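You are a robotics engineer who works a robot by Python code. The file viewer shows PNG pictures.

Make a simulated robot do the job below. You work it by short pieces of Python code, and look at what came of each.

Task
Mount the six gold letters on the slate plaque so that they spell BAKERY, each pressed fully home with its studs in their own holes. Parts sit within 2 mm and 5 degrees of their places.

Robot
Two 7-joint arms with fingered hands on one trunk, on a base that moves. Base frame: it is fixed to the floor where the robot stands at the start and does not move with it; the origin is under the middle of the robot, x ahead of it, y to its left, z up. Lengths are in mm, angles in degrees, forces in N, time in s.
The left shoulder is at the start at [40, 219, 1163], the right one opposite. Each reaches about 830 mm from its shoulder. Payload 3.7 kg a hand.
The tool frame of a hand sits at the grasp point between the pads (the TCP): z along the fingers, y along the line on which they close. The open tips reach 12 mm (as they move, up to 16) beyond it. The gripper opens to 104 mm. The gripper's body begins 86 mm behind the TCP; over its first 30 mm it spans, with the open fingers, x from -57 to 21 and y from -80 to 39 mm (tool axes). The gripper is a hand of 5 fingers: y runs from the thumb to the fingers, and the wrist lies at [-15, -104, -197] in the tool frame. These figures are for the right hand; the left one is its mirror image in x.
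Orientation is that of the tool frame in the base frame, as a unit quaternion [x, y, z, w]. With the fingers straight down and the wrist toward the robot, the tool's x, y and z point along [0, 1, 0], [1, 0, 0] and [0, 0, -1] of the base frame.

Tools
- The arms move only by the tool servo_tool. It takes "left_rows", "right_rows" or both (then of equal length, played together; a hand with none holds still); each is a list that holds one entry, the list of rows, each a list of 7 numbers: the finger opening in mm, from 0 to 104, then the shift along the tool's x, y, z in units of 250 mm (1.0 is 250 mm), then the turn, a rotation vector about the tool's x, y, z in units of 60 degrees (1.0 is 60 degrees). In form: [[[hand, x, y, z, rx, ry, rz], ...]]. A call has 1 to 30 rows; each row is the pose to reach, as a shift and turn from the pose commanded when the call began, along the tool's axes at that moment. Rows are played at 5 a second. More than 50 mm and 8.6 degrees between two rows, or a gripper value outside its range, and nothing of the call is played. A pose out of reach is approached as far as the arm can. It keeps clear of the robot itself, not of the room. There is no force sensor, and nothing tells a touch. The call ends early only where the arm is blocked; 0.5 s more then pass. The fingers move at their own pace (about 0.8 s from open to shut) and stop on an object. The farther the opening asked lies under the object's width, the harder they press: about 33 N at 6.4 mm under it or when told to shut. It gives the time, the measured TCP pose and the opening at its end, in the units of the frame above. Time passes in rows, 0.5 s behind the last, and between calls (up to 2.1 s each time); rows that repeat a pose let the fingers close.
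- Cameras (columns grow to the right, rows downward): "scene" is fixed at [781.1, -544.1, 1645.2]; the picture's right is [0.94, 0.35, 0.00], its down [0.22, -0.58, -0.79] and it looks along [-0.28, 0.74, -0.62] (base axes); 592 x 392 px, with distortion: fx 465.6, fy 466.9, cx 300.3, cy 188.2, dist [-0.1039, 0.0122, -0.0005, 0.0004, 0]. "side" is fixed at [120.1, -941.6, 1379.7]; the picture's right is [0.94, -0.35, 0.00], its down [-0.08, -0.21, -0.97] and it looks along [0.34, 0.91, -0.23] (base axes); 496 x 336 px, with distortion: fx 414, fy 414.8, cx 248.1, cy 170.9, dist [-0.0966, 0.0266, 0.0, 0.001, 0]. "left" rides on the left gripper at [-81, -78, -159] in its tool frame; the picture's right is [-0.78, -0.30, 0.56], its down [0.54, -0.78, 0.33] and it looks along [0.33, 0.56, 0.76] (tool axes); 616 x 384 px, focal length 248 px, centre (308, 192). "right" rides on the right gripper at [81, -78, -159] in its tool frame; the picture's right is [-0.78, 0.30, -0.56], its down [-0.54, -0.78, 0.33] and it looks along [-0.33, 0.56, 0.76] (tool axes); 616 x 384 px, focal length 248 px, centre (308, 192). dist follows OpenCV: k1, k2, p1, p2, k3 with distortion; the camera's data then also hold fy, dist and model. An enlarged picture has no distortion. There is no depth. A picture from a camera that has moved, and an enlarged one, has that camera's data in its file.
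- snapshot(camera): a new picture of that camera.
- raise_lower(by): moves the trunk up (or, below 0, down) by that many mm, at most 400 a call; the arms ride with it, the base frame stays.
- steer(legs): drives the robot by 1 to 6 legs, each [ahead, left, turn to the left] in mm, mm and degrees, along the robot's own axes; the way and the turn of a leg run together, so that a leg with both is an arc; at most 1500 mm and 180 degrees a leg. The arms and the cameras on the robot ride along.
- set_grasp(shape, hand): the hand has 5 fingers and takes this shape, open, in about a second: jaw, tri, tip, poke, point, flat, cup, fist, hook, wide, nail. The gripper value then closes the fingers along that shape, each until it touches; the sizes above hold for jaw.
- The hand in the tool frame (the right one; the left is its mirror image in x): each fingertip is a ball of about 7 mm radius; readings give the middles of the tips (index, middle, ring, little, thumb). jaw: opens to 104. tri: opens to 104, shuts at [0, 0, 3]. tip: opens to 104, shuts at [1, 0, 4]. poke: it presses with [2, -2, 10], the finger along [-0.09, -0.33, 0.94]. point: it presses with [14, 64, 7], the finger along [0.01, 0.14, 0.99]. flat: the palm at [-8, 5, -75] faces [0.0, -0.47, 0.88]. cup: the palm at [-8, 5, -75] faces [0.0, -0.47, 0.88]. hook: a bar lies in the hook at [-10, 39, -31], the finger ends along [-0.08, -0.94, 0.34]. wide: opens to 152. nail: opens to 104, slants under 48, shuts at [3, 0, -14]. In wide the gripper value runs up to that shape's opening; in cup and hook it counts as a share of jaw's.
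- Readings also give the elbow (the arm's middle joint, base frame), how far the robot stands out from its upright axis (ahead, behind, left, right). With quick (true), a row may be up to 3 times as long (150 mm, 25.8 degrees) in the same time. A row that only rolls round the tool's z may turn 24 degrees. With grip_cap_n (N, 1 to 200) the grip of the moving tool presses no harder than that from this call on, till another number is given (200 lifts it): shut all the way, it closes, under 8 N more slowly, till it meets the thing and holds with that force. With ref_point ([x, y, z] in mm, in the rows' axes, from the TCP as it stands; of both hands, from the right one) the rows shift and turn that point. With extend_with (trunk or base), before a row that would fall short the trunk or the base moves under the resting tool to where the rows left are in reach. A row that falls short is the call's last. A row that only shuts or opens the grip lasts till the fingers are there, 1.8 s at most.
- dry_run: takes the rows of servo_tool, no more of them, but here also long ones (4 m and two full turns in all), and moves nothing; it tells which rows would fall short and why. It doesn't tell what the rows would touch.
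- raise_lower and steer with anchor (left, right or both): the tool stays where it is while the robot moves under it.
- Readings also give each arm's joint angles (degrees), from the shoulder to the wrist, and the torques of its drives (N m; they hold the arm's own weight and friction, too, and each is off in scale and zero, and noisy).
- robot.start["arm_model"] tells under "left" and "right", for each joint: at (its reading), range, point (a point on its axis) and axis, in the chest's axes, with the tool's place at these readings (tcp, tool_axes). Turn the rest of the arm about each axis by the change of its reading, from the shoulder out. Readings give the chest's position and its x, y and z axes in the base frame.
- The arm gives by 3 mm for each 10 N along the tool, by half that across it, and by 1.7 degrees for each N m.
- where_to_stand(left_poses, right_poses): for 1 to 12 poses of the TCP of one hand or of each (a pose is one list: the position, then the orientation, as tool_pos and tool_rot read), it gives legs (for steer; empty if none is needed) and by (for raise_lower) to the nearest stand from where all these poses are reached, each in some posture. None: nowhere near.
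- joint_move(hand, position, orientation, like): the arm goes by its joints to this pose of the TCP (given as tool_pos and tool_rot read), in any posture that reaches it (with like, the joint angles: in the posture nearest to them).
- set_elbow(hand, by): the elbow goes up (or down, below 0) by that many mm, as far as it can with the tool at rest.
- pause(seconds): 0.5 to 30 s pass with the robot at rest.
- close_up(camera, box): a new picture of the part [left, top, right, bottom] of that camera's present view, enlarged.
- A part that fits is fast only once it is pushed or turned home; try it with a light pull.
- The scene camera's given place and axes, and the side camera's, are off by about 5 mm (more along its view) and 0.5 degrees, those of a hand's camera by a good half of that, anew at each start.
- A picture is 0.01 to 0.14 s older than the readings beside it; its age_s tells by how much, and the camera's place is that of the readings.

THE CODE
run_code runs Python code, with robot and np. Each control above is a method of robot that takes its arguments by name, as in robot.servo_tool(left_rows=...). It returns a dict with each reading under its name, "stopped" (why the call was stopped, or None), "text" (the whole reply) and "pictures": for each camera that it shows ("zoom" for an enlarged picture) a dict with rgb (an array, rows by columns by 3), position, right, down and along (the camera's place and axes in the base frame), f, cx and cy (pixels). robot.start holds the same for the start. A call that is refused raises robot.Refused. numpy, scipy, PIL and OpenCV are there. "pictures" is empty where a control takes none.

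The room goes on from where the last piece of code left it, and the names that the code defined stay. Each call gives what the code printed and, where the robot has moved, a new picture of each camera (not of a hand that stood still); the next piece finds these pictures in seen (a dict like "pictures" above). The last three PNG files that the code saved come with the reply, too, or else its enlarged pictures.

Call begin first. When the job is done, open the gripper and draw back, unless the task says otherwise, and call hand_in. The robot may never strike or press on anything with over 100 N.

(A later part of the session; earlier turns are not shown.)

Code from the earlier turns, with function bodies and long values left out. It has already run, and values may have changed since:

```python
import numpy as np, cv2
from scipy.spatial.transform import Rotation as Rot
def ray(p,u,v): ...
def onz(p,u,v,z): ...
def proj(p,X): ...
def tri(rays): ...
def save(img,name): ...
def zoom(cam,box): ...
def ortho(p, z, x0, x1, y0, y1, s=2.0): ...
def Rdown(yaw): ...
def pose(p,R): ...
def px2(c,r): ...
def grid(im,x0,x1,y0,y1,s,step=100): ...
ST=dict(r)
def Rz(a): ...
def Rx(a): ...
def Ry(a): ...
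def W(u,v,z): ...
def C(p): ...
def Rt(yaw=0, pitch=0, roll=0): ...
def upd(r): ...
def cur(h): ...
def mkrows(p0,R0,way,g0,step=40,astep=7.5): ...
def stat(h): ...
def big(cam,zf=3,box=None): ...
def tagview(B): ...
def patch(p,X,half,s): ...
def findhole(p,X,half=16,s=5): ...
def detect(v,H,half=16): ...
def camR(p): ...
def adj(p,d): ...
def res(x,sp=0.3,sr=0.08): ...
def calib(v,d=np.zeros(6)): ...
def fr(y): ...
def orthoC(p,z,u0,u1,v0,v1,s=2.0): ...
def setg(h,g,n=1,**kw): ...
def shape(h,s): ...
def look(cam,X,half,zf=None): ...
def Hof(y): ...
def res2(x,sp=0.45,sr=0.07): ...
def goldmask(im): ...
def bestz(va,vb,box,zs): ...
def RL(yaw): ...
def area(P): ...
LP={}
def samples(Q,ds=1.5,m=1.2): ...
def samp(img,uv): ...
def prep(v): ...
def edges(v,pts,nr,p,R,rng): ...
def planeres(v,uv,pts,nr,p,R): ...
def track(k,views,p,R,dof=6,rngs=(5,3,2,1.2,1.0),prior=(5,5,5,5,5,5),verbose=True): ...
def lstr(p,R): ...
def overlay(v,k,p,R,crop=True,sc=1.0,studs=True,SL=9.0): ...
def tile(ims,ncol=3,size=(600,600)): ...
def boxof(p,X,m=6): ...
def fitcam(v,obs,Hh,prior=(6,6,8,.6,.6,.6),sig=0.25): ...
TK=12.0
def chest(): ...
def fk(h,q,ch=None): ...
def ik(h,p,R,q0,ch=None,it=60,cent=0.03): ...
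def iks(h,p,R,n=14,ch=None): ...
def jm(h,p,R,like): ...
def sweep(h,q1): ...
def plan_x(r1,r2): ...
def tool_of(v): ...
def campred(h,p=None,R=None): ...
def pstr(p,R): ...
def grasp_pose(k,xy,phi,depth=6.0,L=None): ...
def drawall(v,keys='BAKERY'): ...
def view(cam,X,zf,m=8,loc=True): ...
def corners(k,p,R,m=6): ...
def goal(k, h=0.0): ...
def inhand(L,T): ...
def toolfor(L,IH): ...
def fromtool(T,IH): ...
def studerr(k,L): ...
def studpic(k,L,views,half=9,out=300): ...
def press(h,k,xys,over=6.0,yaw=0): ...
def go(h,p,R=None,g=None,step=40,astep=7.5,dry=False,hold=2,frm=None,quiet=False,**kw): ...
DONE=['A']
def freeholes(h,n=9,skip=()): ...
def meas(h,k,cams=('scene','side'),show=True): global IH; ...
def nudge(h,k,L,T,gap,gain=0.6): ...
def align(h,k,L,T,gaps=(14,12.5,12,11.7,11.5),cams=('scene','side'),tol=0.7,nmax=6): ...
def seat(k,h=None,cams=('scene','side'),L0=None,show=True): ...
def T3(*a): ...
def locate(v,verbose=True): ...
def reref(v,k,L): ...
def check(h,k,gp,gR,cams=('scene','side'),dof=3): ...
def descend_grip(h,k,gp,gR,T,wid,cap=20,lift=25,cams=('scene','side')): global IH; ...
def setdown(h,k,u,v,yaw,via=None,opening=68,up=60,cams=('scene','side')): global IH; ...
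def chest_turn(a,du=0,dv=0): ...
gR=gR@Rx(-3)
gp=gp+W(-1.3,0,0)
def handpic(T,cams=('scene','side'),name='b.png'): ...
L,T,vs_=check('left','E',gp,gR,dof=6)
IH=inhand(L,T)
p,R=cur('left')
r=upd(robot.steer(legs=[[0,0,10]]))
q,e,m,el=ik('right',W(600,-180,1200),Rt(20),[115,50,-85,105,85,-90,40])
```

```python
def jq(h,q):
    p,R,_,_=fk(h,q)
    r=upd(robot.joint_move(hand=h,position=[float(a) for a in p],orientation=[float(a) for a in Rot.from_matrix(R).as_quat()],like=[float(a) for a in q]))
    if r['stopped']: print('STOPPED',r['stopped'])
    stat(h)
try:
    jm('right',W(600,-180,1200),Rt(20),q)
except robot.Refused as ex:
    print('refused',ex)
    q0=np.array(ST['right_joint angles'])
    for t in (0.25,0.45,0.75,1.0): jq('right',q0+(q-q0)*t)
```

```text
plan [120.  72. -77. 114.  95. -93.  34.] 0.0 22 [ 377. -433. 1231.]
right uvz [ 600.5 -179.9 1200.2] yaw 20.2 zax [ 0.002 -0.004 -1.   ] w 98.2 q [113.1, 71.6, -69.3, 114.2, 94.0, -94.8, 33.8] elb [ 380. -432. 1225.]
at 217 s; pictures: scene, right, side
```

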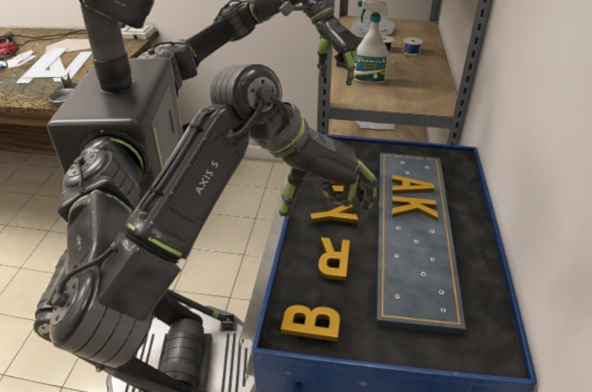

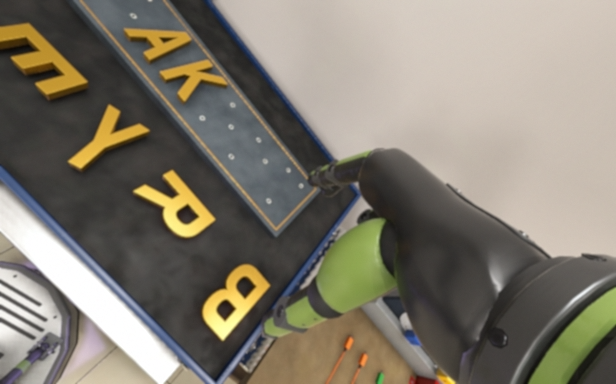

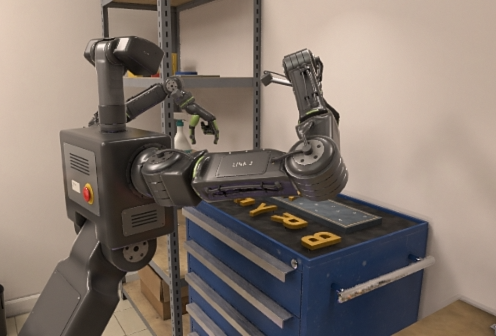

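```python
for p_,R_ in [(W(680,310,1100),Rt(-45,15)),(W(700,300,1090),Rt(-50,25)),(W(720,290,1100),Rt(-60,30))]:
    pr=campred('left',p_,R_); print(C(pr['position']).round(),proj(pr,np.array([W(774,v,990) for v in(248,8,-72,-152)]+[W(610,-70,983),W(600,52,983)])).round().tolist(),ik('left',p_,R_,ST['left_joint angles'])[1:])
go('left',W(700,300,1090),Rt(-50,25),step=25)
setg('right',68,2)
gp,gR=grasp_pose('R',(-1.7,13),90); print(pstr(gp,gR))
go('right',[(gp+[0,0,90],gR,68),(gp,gR,68)],dry=True)
go('right',gp+[0,0,90],gR,step=30); go('right',gp+[0,0,27],gR,step=15)
```

```text
[ 537.  338. 1238.] [[336.0, 213.0], [395.0, 89.0], [411.0, 56.0], [426.0, 26.0], [535.0, 20.0], [526.0, 88.0]] (np.float64(7.784923090538335e-13), np.float64(48.981105473437296), array([ 337.2775468 ,  529.21422258, 1139.3894757 ]))
[ 545.  357. 1205.] [[344.0, 238.0], [403.0, 118.0], [416.0, 89.0], [428.0, 64.0], [537.0, 48.0], [539.0, 104.0]] (np.float64(4.672162418404151e-13), np.float64(51.73618588400613), array([ 343.28127754,  514.36421289, 1094.20057282]))
[ 573.  382. 1202.] [[354.0, 265.0], [395.0, 147.0], [403.0, 122.0], [410.0, 102.0], [508.0, 81.0], [524.0, 124.0]] (np.float64(2.972247719118602e-13), np.float64(41.667999682320826), array([ 378.58385849,  477.50256967, 1083.43917306]))
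left uvz [ 700.4  299.6 1088.7] yaw -50.1 zax [ 0.276 -0.322 -0.906] w 60.7 q [76.5, 48.7, -59.2, 85.2, 108.7, -54.1, -32.5] elb [ 328.  536. 1131.]
uvz [612.94 -85.48 980.5 ] yaw -0.45 ztilt [0. 0.]
every row is in reach
right uvz [ 613.7  -86.  1069.7] yaw -0.5 zax [-0.006 -0.002 -1.   ] w 68.4 q [103.7, 57.9, -84.0, 128.2, 70.2, -92.8, 78.2] elb [ 445. -382. 1217.]
right uvz [ 609.8  -85.1 1009.1] yaw -0.8 zax [ 0.002  0.004 -1.   ] w 68.4 q [97.8, 59.2, -89.9, 131.9, 60.7, -87.7, 83.3] elb [ 446. -389. 1195.]
at 224 s; pictures: scene, right, left, side
```

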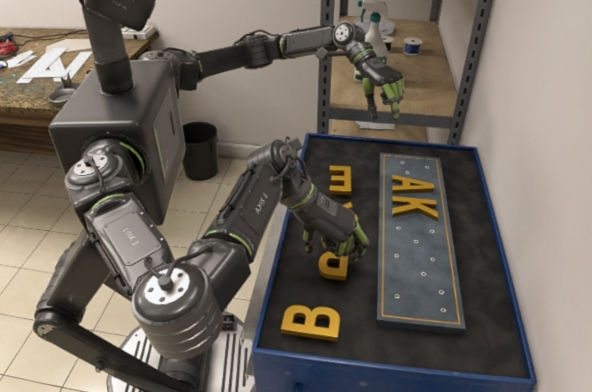

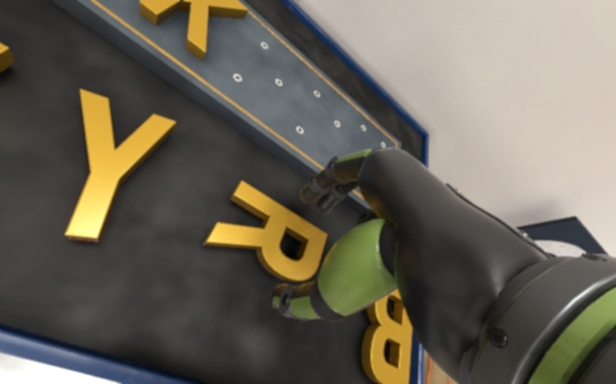

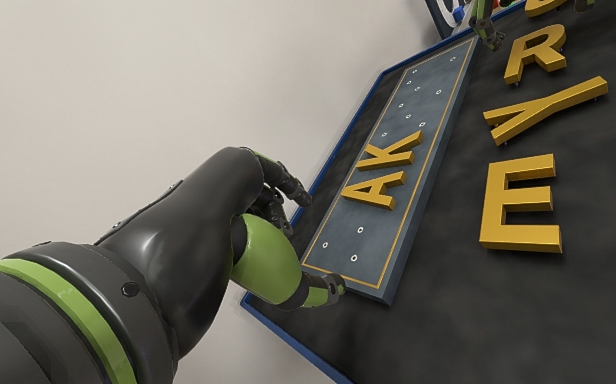

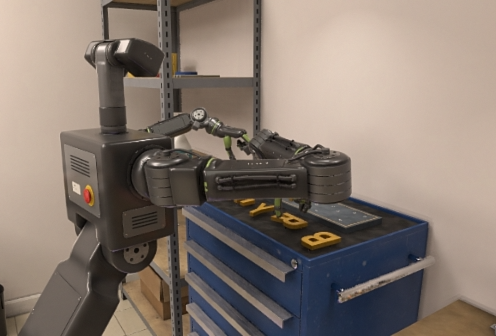

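```python
_view=view
def view(cam,X,zf,m=8,loc=True):
    if cam.startswith('o'):
        h=cam[1:]; return _view(h,np.vstack([X,freeholes(h,18)]),4,m,loc)
    return _view(cam,X,zf,m,loc)
CAMS=('oleft','scene','side')
L,T,vs_=check('right','R',gp,gR,CAMS)
```

```text
right holes [10, 11, 12, 13, 14, 15] d [ 0.28  0.71 -1.95  0.   -0.    0.06] rms 0.04
left holes [0, 1, 2, 9, 10, 11, 12, 13, 14, 15] d [-0.74 -0.95 -0.09  0.12 -0.06 -0.06] rms 0.06
R n [272, 270, 151, 255] of 272 mad 0.19 d [-0.05  0.02  0.02] uvz [611.39 -72.48 983.  ] yaw -90.43 tilt(u,v) [0. 0.]
tool(cam) uvz [ 610.39  -85.42 1009.36] yaw -0.68 ztilt [-0.1   0.16]
want      uvz [612.94 -85.48 980.5 ] yaw -0.45 ztilt [0. 0.]
at 224 s; pictures: none, as the robot has not moved
```

```python
_tile=tile
def tile(ims,ncol=3,size=(600,600)):
    if ncol==4: ncol=2; size=(700,480)
    return _tile(ims,ncol,size)
L,T,vs_=descend_grip('right','R',gp,gR,T,54,cams=CAMS)
```

```text
right holes [10, 11, 12, 13, 14, 15] d [ 0.54  0.17 -0.65 -0.06 -0.03  0.01] rms 0.03
left holes [0, 1, 2, 9, 10, 11, 12, 13, 14, 15] d [-0.8  -0.81  0.03  0.13 -0.05 -0.07] rms 0.03
R n [240, 271, 85, 224] of 272 mad 0.10 d [-0.05 -0.2   0.06] uvz [611.39 -72.26 983.  ] yaw -90.40 tilt(u,v) [0. 0.]
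tool(cam) uvz [614.13 -85.91 978.62] yaw -0.71 ztilt [0.39 0.19]
want      uvz [612.94 -85.48 980.5 ] yaw -0.45 ztilt [0. 0.]
width 45.3 [[8.8, 30.7, 4.4], [-8.6, 31.2, 4.2], [-25.7, -6.6, -62.9], [-36.1, -7.8, -67.8], [-0.2, -32.2, 3.5]]
right uvz [ 614.8  -84.7 1005.7] yaw -0.2 zax [-0.003  0.003 -1.   ] w 45.3 q [96.4, 59.1, -89.2, 131.1, 60.1, -87.3, 82.2] elb [ 447. -388. 1191.]
right holes [10, 11, 12, 13, 14, 15] d [-0.13  0.1   0.42  0.01  0.   -0.01] rms 0.04
left holes [0, 1, 2, 9, 10, 11, 12, 13, 14] d [-0.6  -0.99 -0.08  0.12 -0.07 -0.07] rms 0.05
R n [228, 261, 114, 167] of 272 mad 0.12 d [ 2.59 -0.34  0.25  0.59  0.26 -0.74] uvz [ 610.57  -71.18 1008.5 ] yaw -90.90 tilt(u,v) [-0.11  0.41]
tool(cam) uvz [ 614.31  -84.84 1005.63] yaw -0.19 ztilt [-0.19  0.08]
want      uvz [612.94 -85.48 980.5 ] yaw -0.45 ztilt [0. 0.]
in hand [13.66 -3.79 -2.84]
at 231 s; pictures: scene, right, side, a.png
```

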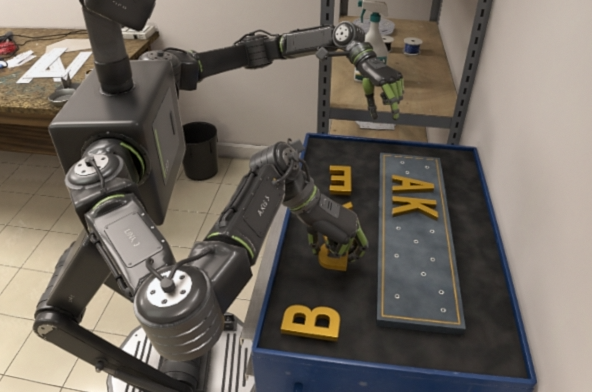

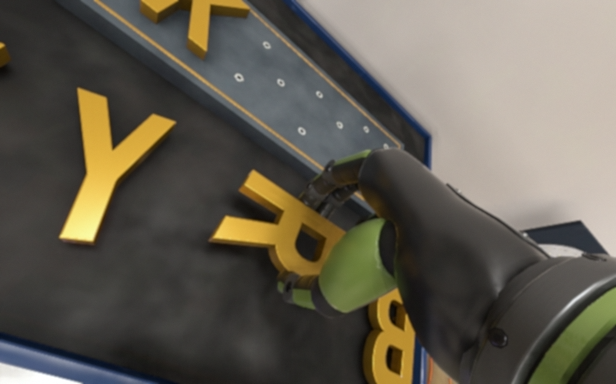

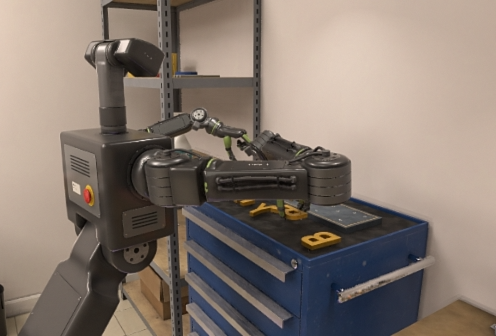

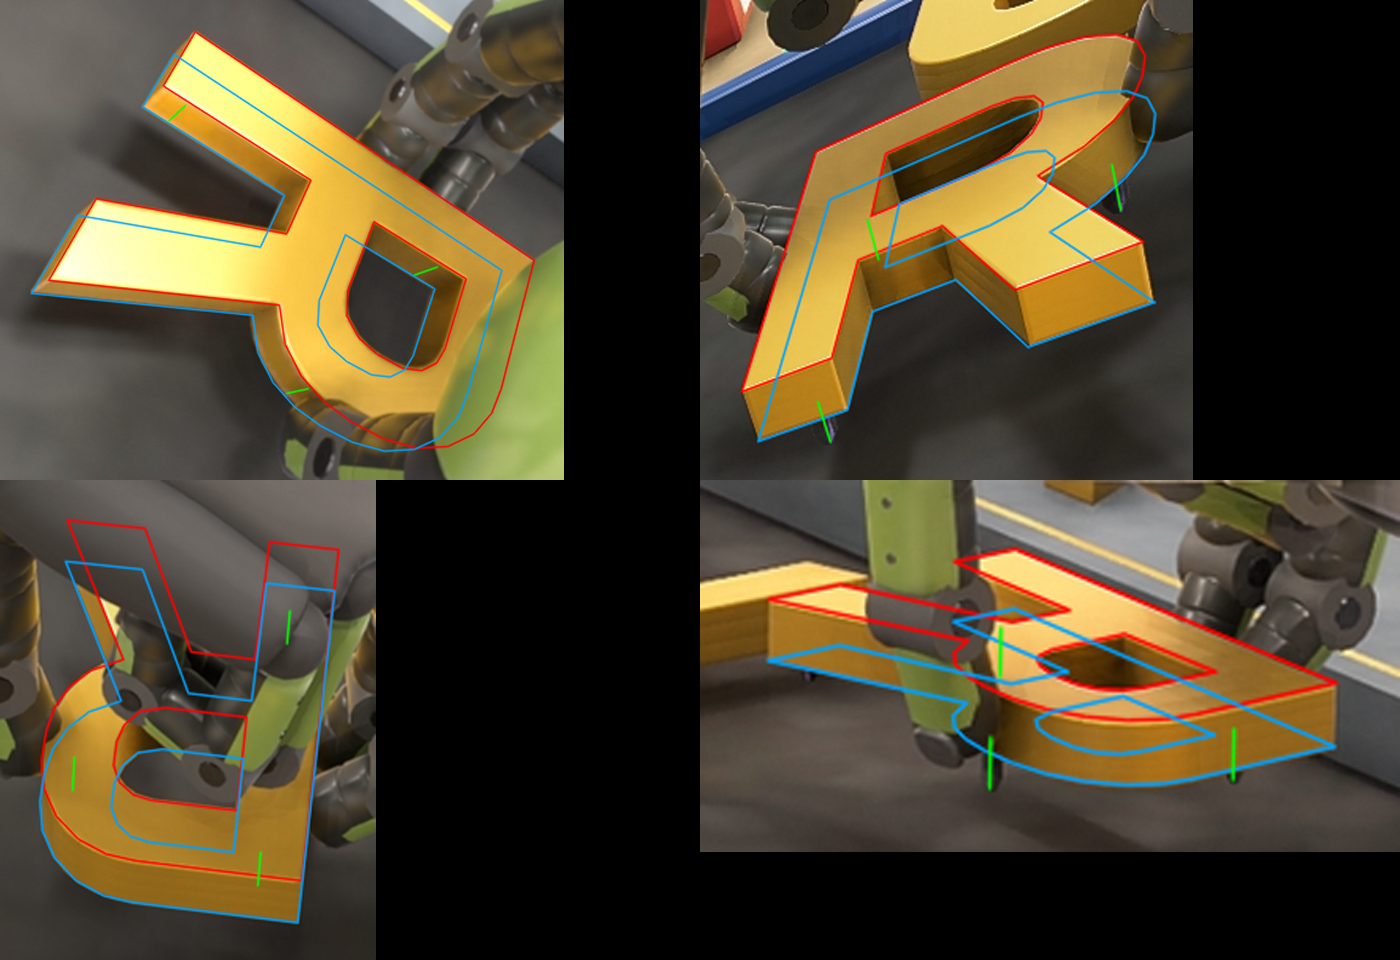

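```python
tp,tR=toolfor(goal('R',18),IH); p,R=cur('right')
way=[(p+[0,0,45],R,None),(tp+[0,0,40],tR,None),(tp,tR,None)]
go('right',way,dry=True)
go('right',p+[0,0,45],R,step=15,quiet=True)
go('right',tp+[0,0,40],tR,step=25,astep=6)
go('right',tp,tR,step=10)
L,T,vs_=meas('right','R',('oleft','side'))
```

```text
every row is in reach
right uvz [ 787.4  -67.7 1048.6] yaw 90.8 zax [-0.009 -0.011 -1.   ] w 45.3 q [91.8, 31.2, -74.3, 44.2, 112.7, -88.5, -65.5] elb [ 529. -258. 1188.]
right uvz [ 788.5  -67.8 1007.6] yaw 90.6 zax [-0.011 -0.005 -1.   ] w 44.6 q [87.1, 32.2, -73.4, 45.7, 111.8, -85.2, -67.3] elb [ 526. -262. 1167.]
right holes [0, 1, 2, 10, 11, 12, 13] d [-1.04 -3.64  0.47 -0.08  0.02  0.02] rms 0.05
left holes [0, 1, 2, 9, 10, 11, 12, 13, 17] d [-0.75 -1.   -0.02  0.11 -0.05 -0.07] rms 0.05
R n [231, 181, 225] of 272 mad 0.13 d [-0.23 -0.12 -0.57  1.63 -0.4  -0.81] uvz [ 773.73  -70.88 1009.42] yaw -0.93 tilt(u,v) [-1.48  0.44]
stud tip errors (u,v,height) [[0.76, 0.7, 7.17], [0.8, 1.84, 5.35], [0.11, 1.03, 6.94]] IH [13.77 -3.56 -2.27]
at 237 s; pictures: scene, right, side, a.png, b.png
```

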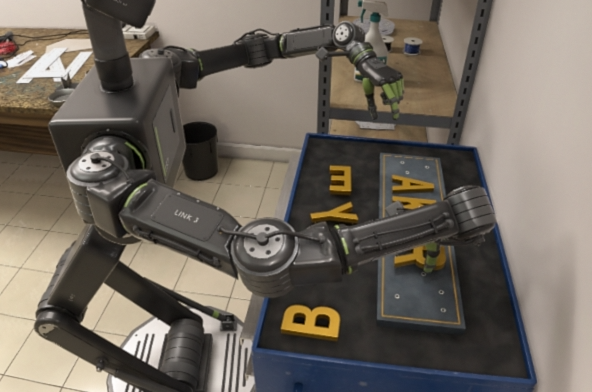

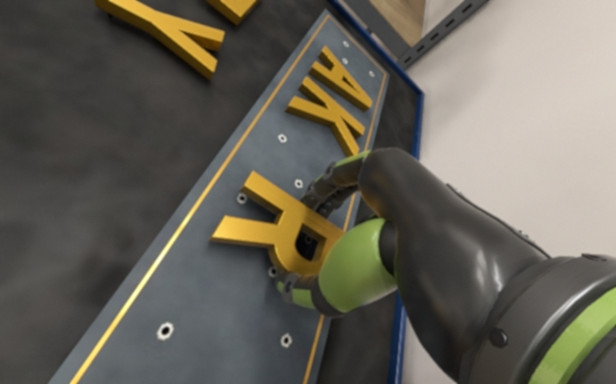

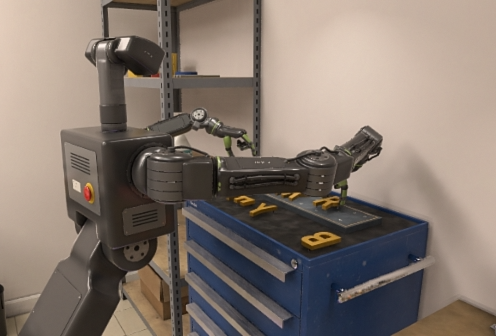

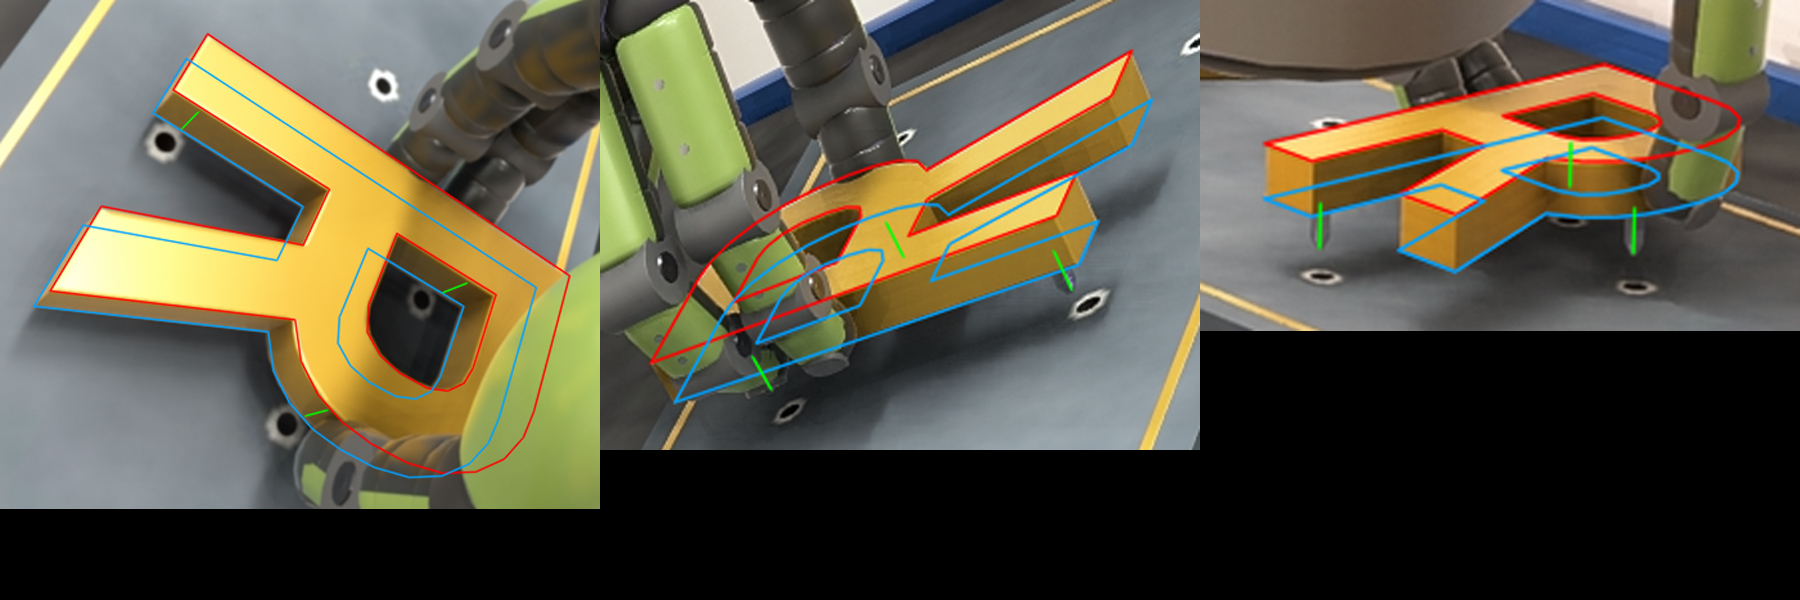

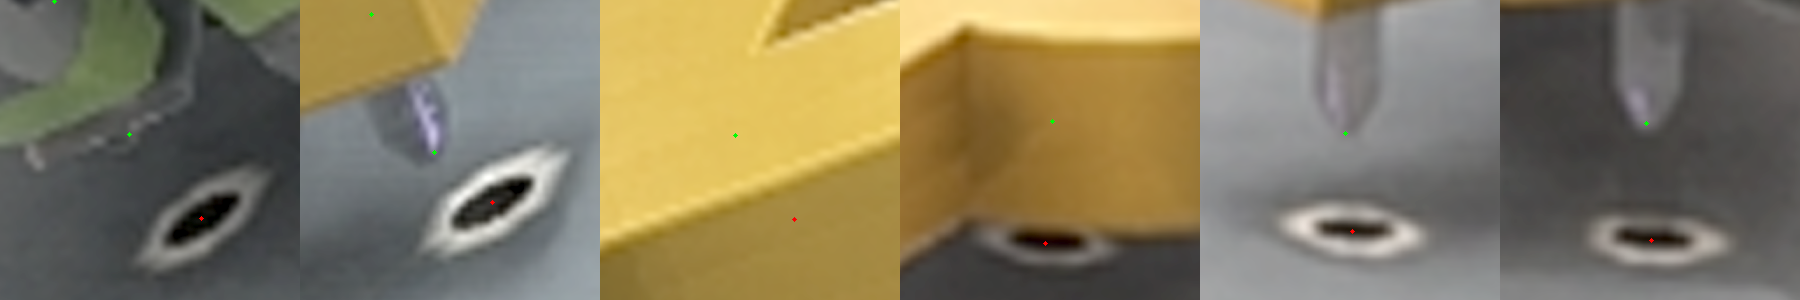

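```python
def nudge(h,k,L,T,gap,gain=0.6):
    gp_,gR_=goal(k,gap)
    rv=Rot.from_matrix(L[1].T@gR_).as_rotvec()*[0.9,0.9,gain]
    R=L[1]@Rot.from_rotvec(rv).as_matrix(); c=np.array([0,0,-TK-10.])
    tip=L[0]+L[1]@c; tip=tip+(gp_+gR_@c-tip)*np.array([gain,gain,1.0])
    tp,tR=toolfor((tip-R@c,R),IH); return go(h,tp,tR,frm=T,step=1.5,hold=3,quiet=True)
L,T=align('right','R',L,T,gaps=(13.5,12.3,12,11.7,11.5),cams=('oleft','side'),tol=0.8,nmax=4)
```

```text
right holes [0, 1, 2, 10, 11, 12] d [-1.31 -4.35  0.87  0.01  0.06  0.04] rms 0.06
left holes [0, 1, 2, 9, 10, 11, 12, 13] d [-0.81 -0.97  0.02  0.13 -0.05 -0.07] rms 0.14
R n [228, 183, 236] of 272 mad 0.11 d [ 0.49  0.33  0.37 -0.05  0.1   1.  ] uvz [ 773.89  -71.03 1005.77] yaw 0.62 tilt(u,v) [-0.24  0.13]
stud tip errors (u,v,height) [[-0.1, 1.48, 2.95], [-0.09, 0.72, 2.66], [0.33, 1.27, 2.96]] IH [13.47 -4.05 -2.65]
right holes [0, 1, 2, 10, 11, 12] d [-1.89 -2.82 -0.59  0.02 -0.03  0.06] rms 0.10
left holes [0, 1, 2, 9, 10, 11, 12, 13] d [-0.94 -1.05 -0.04  0.11 -0.03 -0.08] rms 0.13
R n [229, 183, 236] of 272 mad 0.11 d [-0.07  0.09 -0.14 -0.02 -0.02  0.05] uvz [ 773.91  -70.84 1005.54] yaw 0.67 tilt(u,v) [-0.11 -0.32]
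stud tip errors (u,v,height) [[-0.14, 1.86, 2.81], [-0.14, 1.04, 2.68], [0.33, 1.63, 2.55]] IH [13.37 -3.99 -2.52]
right holes [0, 1, 2, 10, 11] d [-1.34 -3.54  0.46 -0.01  0.   -0.01] rms 0.05
left holes [0, 1, 2, 9, 10, 11, 12] d [-0.61 -1.12 -0.16  0.11 -0.07 -0.07] rms 0.05
R n [230, 182, 235] of 272 mad 0.11 d [-0.01 -0.07 -0.04 -0.11  0.07  0.05] uvz [ 773.36  -72.01 1004.51] yaw 0.25 tilt(u,v) [-0.07  0.13]
stud tip errors (u,v,height) [[-0.56, 0.3, 1.6], [-0.56, -0.0, 1.52], [-0.38, 0.22, 1.67]] IH [13.44 -3.97 -2.48]
at 241 s; pictures: scene, right, side, a.png, b.png
```

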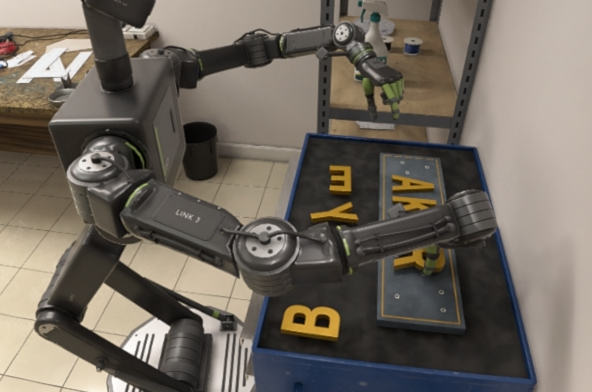

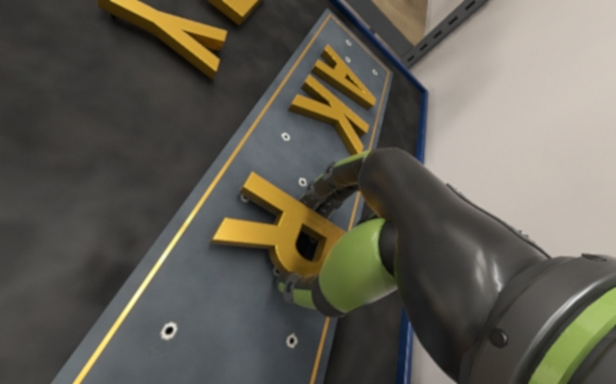

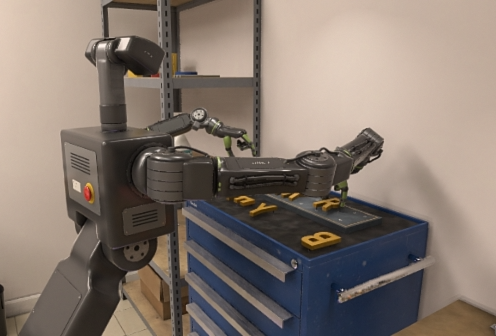

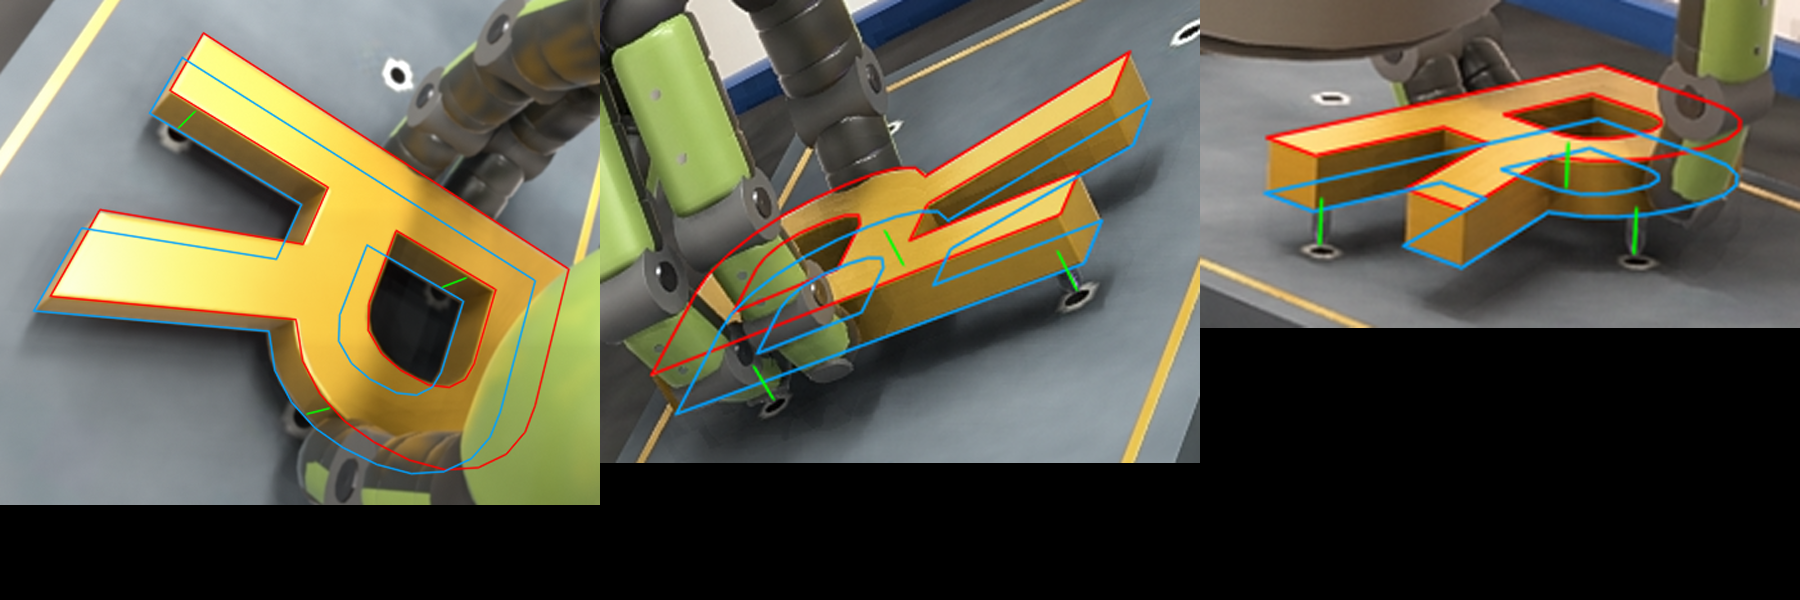

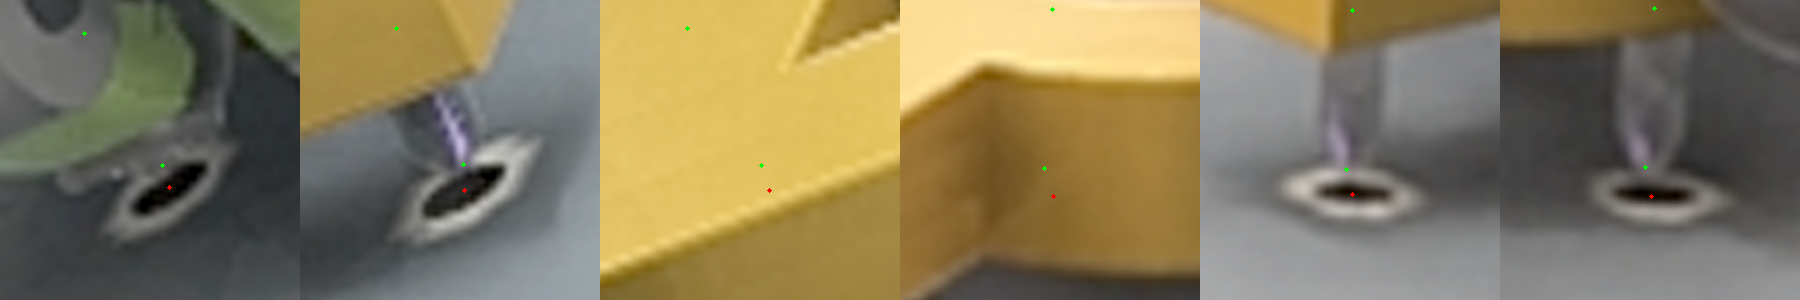

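```python
def insert(h,k,L,T,opening,cams,up=60):
    e=studerr(k,L)
    go(h,T[0]+[0,0,-(e[:,2].mean()+5.5)],T[1],frm=T,step=1.5,quiet=True)
    L,T,vs=meas(h,k,cams); e=studerr(k,L)
    if e[:,2].max()>-3.2 or np.abs(e[:,:2]).max()>1.5:
        print('NOT IN'); return L,T,False
    setg(h,opening,3); p,R=cur(h); go(h,p+[0,0,up],R,step=10)
    DONE.append(k)
    L,vs=seat(k,h,cams,L0=goal(k,1)); return L,T,True
L,T,ok=insert('right','R',L,T,66,('oleft','side'))
```

```text
right holes [0, 1, 2, 10, 11] d [-0.88 -4.38  0.61  0.02  0.02  0.02] rms 0.05
left holes [0, 1, 2, 9, 10, 11] d [-0.82 -0.96 -0.09  0.12 -0.05 -0.07] rms 0.03
R n [231, 179, 234] of 272 mad 0.12 d [-0.09 -0.35  0.06  0.72 -0.   -0.01] uvz [772.76 -72.9  997.2 ] yaw 0.10 tilt(u,v) [-0.83  0.09]
stud tip errors (u,v,height) [[-0.82, -0.65, -5.29], [-0.81, -0.77, -6.31], [-0.75, -0.68, -5.52]] IH [13.79 -3.88 -2.53]
right uvz [ 786.3  -69.1 1054. ] yaw 90.6 zax [-0.034 -0.002 -0.999] w 66.8 q [91.6, 30.4, -73.0, 41.7, 112.5, -90.4, -66.1] elb [ 530. -253. 1193.]
left holes [0, 1, 2, 9, 10, 11, 15, 17] d [-0.81 -0.87 -0.04  0.12 -0.06 -0.07] rms 0.08
right holes [2, 10, 11, 17] d [-0.61 -3.69  0.01 -0.03 -0.03  0.02] rms 0.04
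R n [263, 272, 271] of 272 mad 0.11 d [ 0.67 -0.77 -0.88  0.18 -0.03 -0.06] uvz [773.09 -72.9  993.02] yaw -0.06 tilt(u,v) [-0.18  0.03]
stud (du,dv,gap) [[-0.68, -0.71, 0.2], [-0.68, -0.64, -0.01], [-0.72, -0.69, 0.16]]
at 246 s; pictures: scene, right, side, b.png, a.png
```

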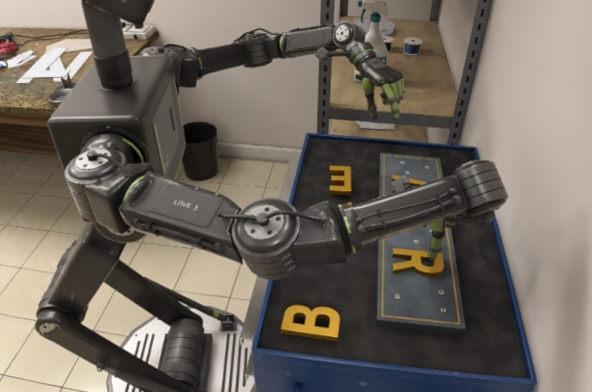

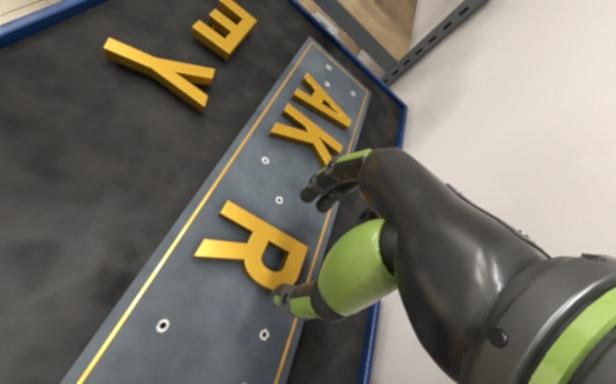

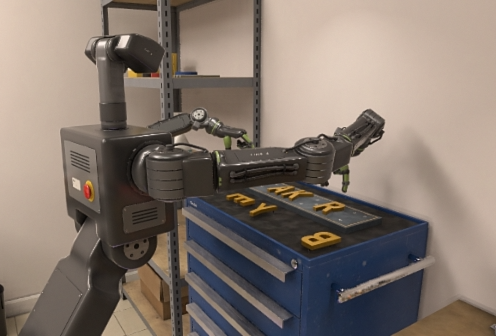

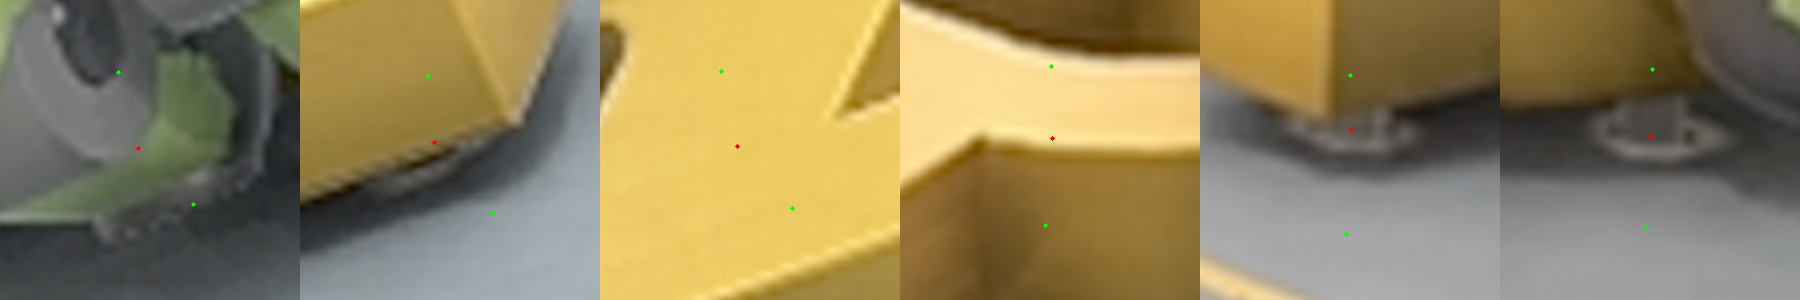

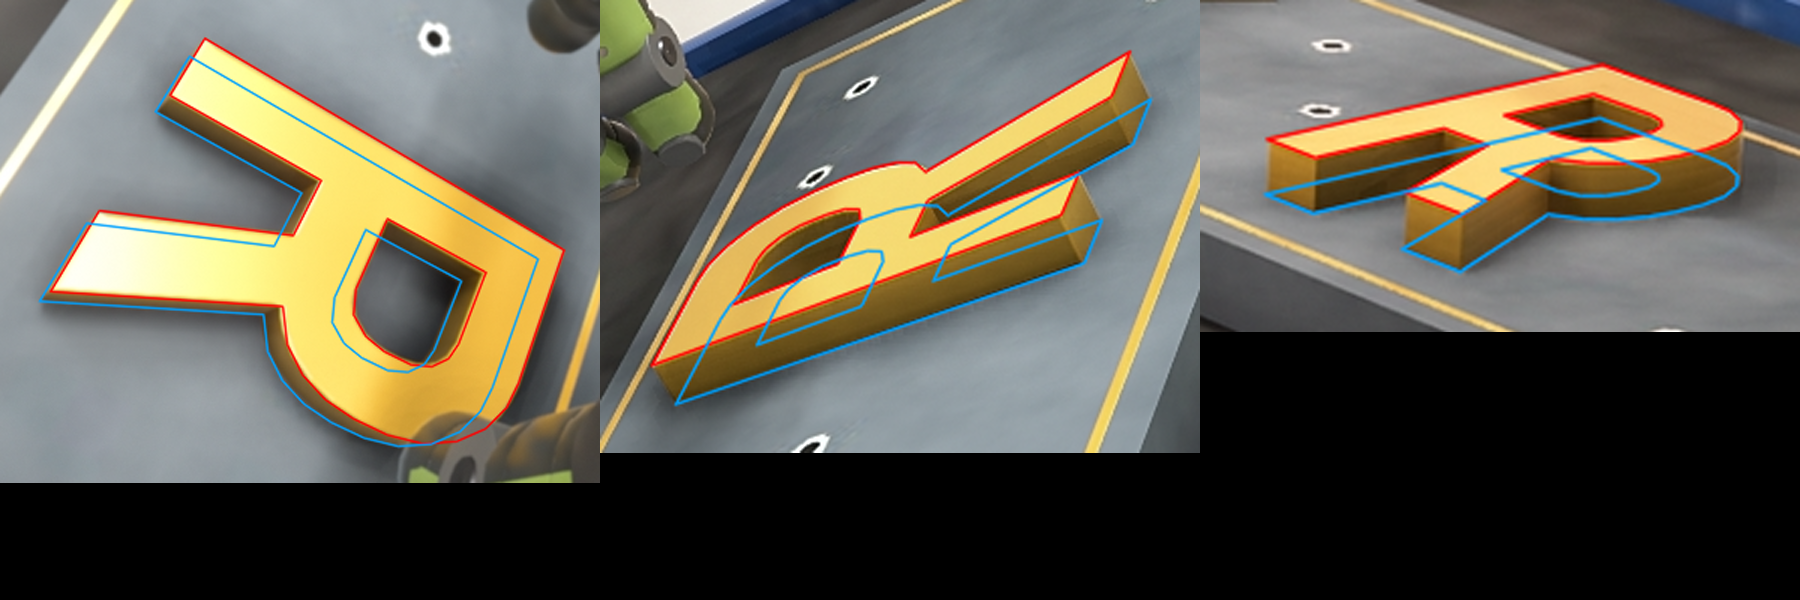

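```python
go('left',W(730,330,1210),Rt(-45,15),step=25)
gp,gR=grasp_pose('E',(-2.2,0.3),90); print(pstr(gp,gR))
go('right',[(W(680,0,1070),Rt(40),60),(gp+[0,0,70],gR,60),(gp,gR,60)],dry=True)
go('right',[(W(680,0,1070),Rt(40),60),(gp+[0,0,70],gR,60)],step=25,astep=6); go('right',gp+[0,0,27],gR,step=12)
L,T,vs_=check('right','E',gp,gR,('oleft','scene'))
```

```text
left uvz [ 728.7  329.4 1209. ] yaw -45.2 zax [ 0.179 -0.183 -0.967] w 60.7 q [97.5, 37.1, -62.5, 63.1, 104.4, -74.7, -26.6] elb [ 380.  493. 1226.]
uvz [607.25 179.05 980.5 ] yaw 4.01 ztilt [0. 0.]
every row is in reach
right uvz [ 610.5  174.7 1049.7] yaw 3.9 zax [ 0.  0. -1.] w 59.3 q [100.2, 9.7, -88.7, 100.6, 63.4, -95.1, 95.1] elb [ 539. -138. 1240.]
right uvz [ 604.7  182.  1010.3] yaw 3.9 zax [ 0.  0. -1.] w 59.3 q [96.0, 8.5, -91.8, 101.2, 58.9, -93.4, 98.1] elb [ 539. -132. 1216.]
right holes [0, 1, 2] d [-0.25 -0.53 -0.01  0.    0.03 -0.03] rms 0.06
left holes [0, 1, 2, 9, 10, 11, 15, 16, 17] d [ 0.51 -0.67  0.57 -0.01 -0.03 -0.07] rms 0.03
E n [218, 246, 258] of 268 mad 0.10 d [-0.23 -0.19 -0.01] uvz [605.25 179.4  983.  ] yaw -86.00 tilt(u,v) [0. 0.]
tool(cam) uvz [ 605.35  182.02 1008.76] yaw 3.78 ztilt [-0.04  0.12]
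want      uvz [607.25 179.05 980.5 ] yaw 4.01 ztilt [0. 0.]
at 254 s; pictures: scene, right, left, side, a.png
```

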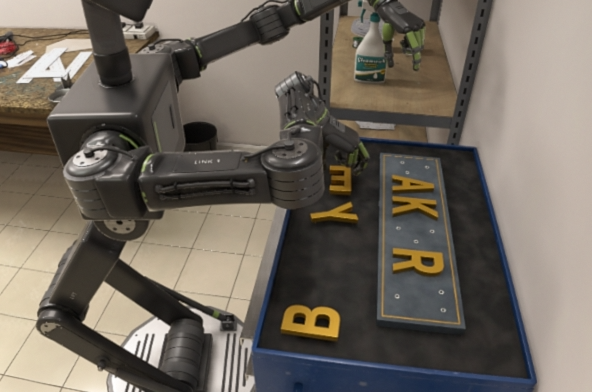

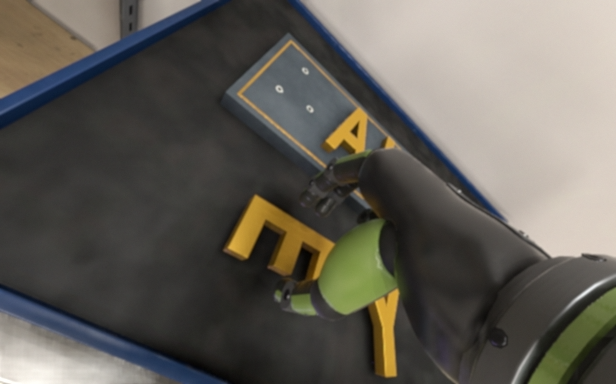

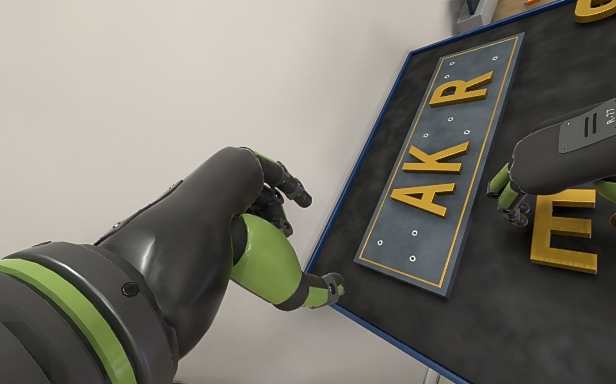

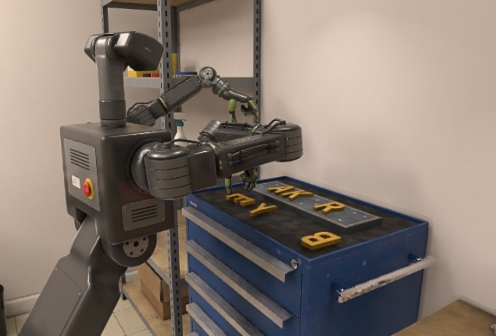

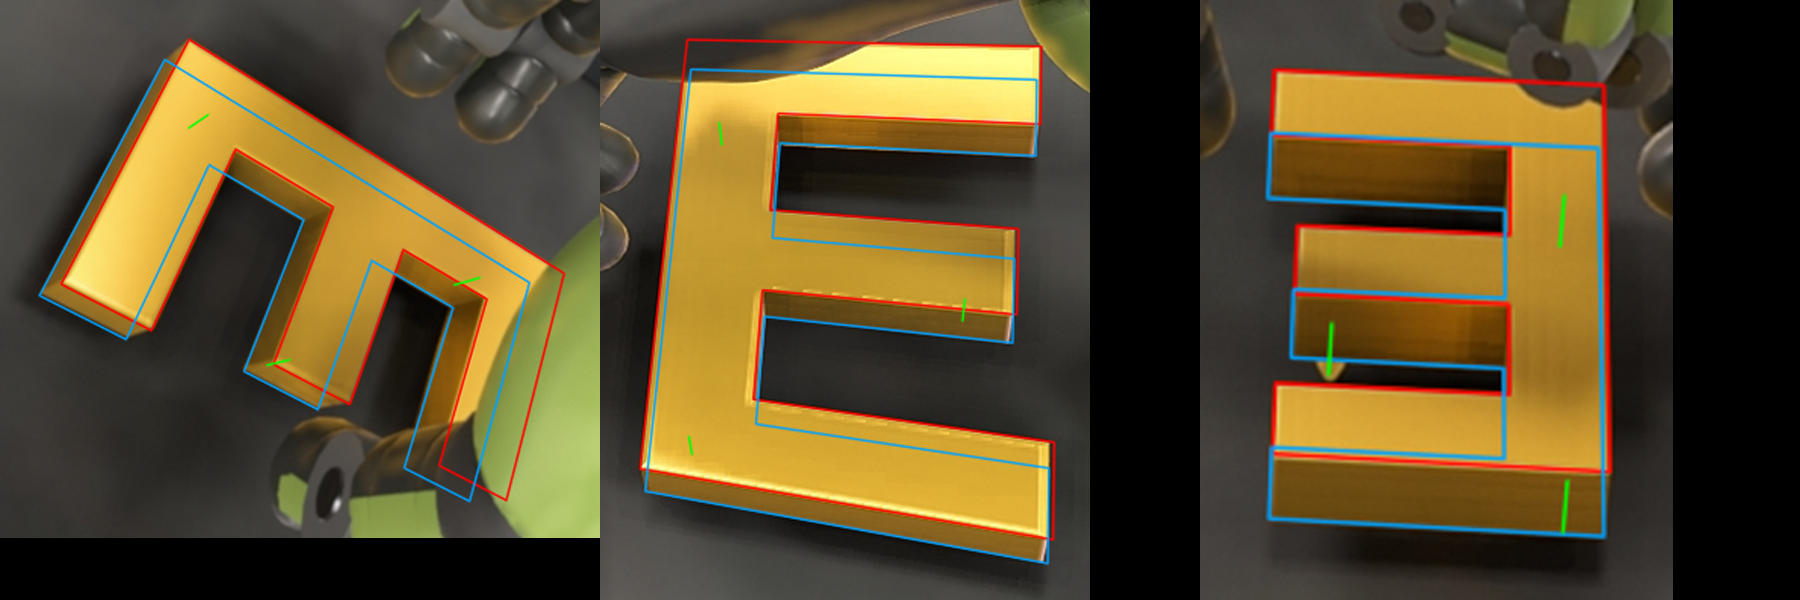

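```python
LP['E']=L; gp,gR=grasp_pose('E',(-2.2,0.3),90)
L,T,vs_=descend_grip('right','E',gp,gR,T,46,cams=('oleft','scene'))
```

```text
right holes [0, 1, 2] d [-0.74  0.02 -1.15  0.    0.02  0.05] rms 0.04
left holes [0, 1, 2, 9, 10, 11, 15, 16, 17] d [ 0.6  -0.64  0.57 -0.02 -0.02 -0.07] rms 0.05
E n [189, 192, 189] of 268 mad 0.10 d [-0.02  0.03 -0.05] uvz [605.28 179.38 983.  ] yaw -86.05 tilt(u,v) [0. 0.]
tool(cam) uvz [607.74 179.24 979.7 ] yaw 4.23 ztilt [-0.13 -0.08]
want      uvz [607.47 179.25 980.5 ] yaw 4.00 ztilt [0. 0.]
width 36.0 [[9.1, 24.9, 4.5], [-9.1, 25.4, 3.8], [-25.5, -7.1, -63.1], [-35.4, -6.7, -67.7], [-0.6, -28.8, 2.9]]
right uvz [ 608.3  179.7 1007.2] yaw 4.2 zax [-0.003  0.    -1.   ] w 36.0 q [96.5, 9.2, -92.2, 101.5, 59.3, -92.5, 97.5] elb [ 539. -135. 1216.]
right holes [0, 1, 2] d [-0.35  0.1  -1.04  0.    0.05  0.  ] rms 0.06
left holes [0, 1, 2, 9, 10, 11, 15, 16, 17] d [ 0.5  -0.97  0.42 -0.03 -0.02 -0.06] rms 0.04
E n [77, 98, 89] of 268 mad 0.11 d [-2.66  0.75 -0.14 -0.21  0.22  0.55] uvz [ 608.83  179.3  1009.56] yaw -85.32 tilt(u,v) [-0.04 -0.24]
tool(cam) uvz [ 607.64  178.86 1006.43] yaw 4.27 ztilt [-0.12  0.06]
want      uvz [607.47 179.25 980.5 ] yaw 4.00 ztilt [0. 0.]
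in hand [ 0.35  1.21 -3.13]
at 259 s; pictures: scene, right, side, a.png
```

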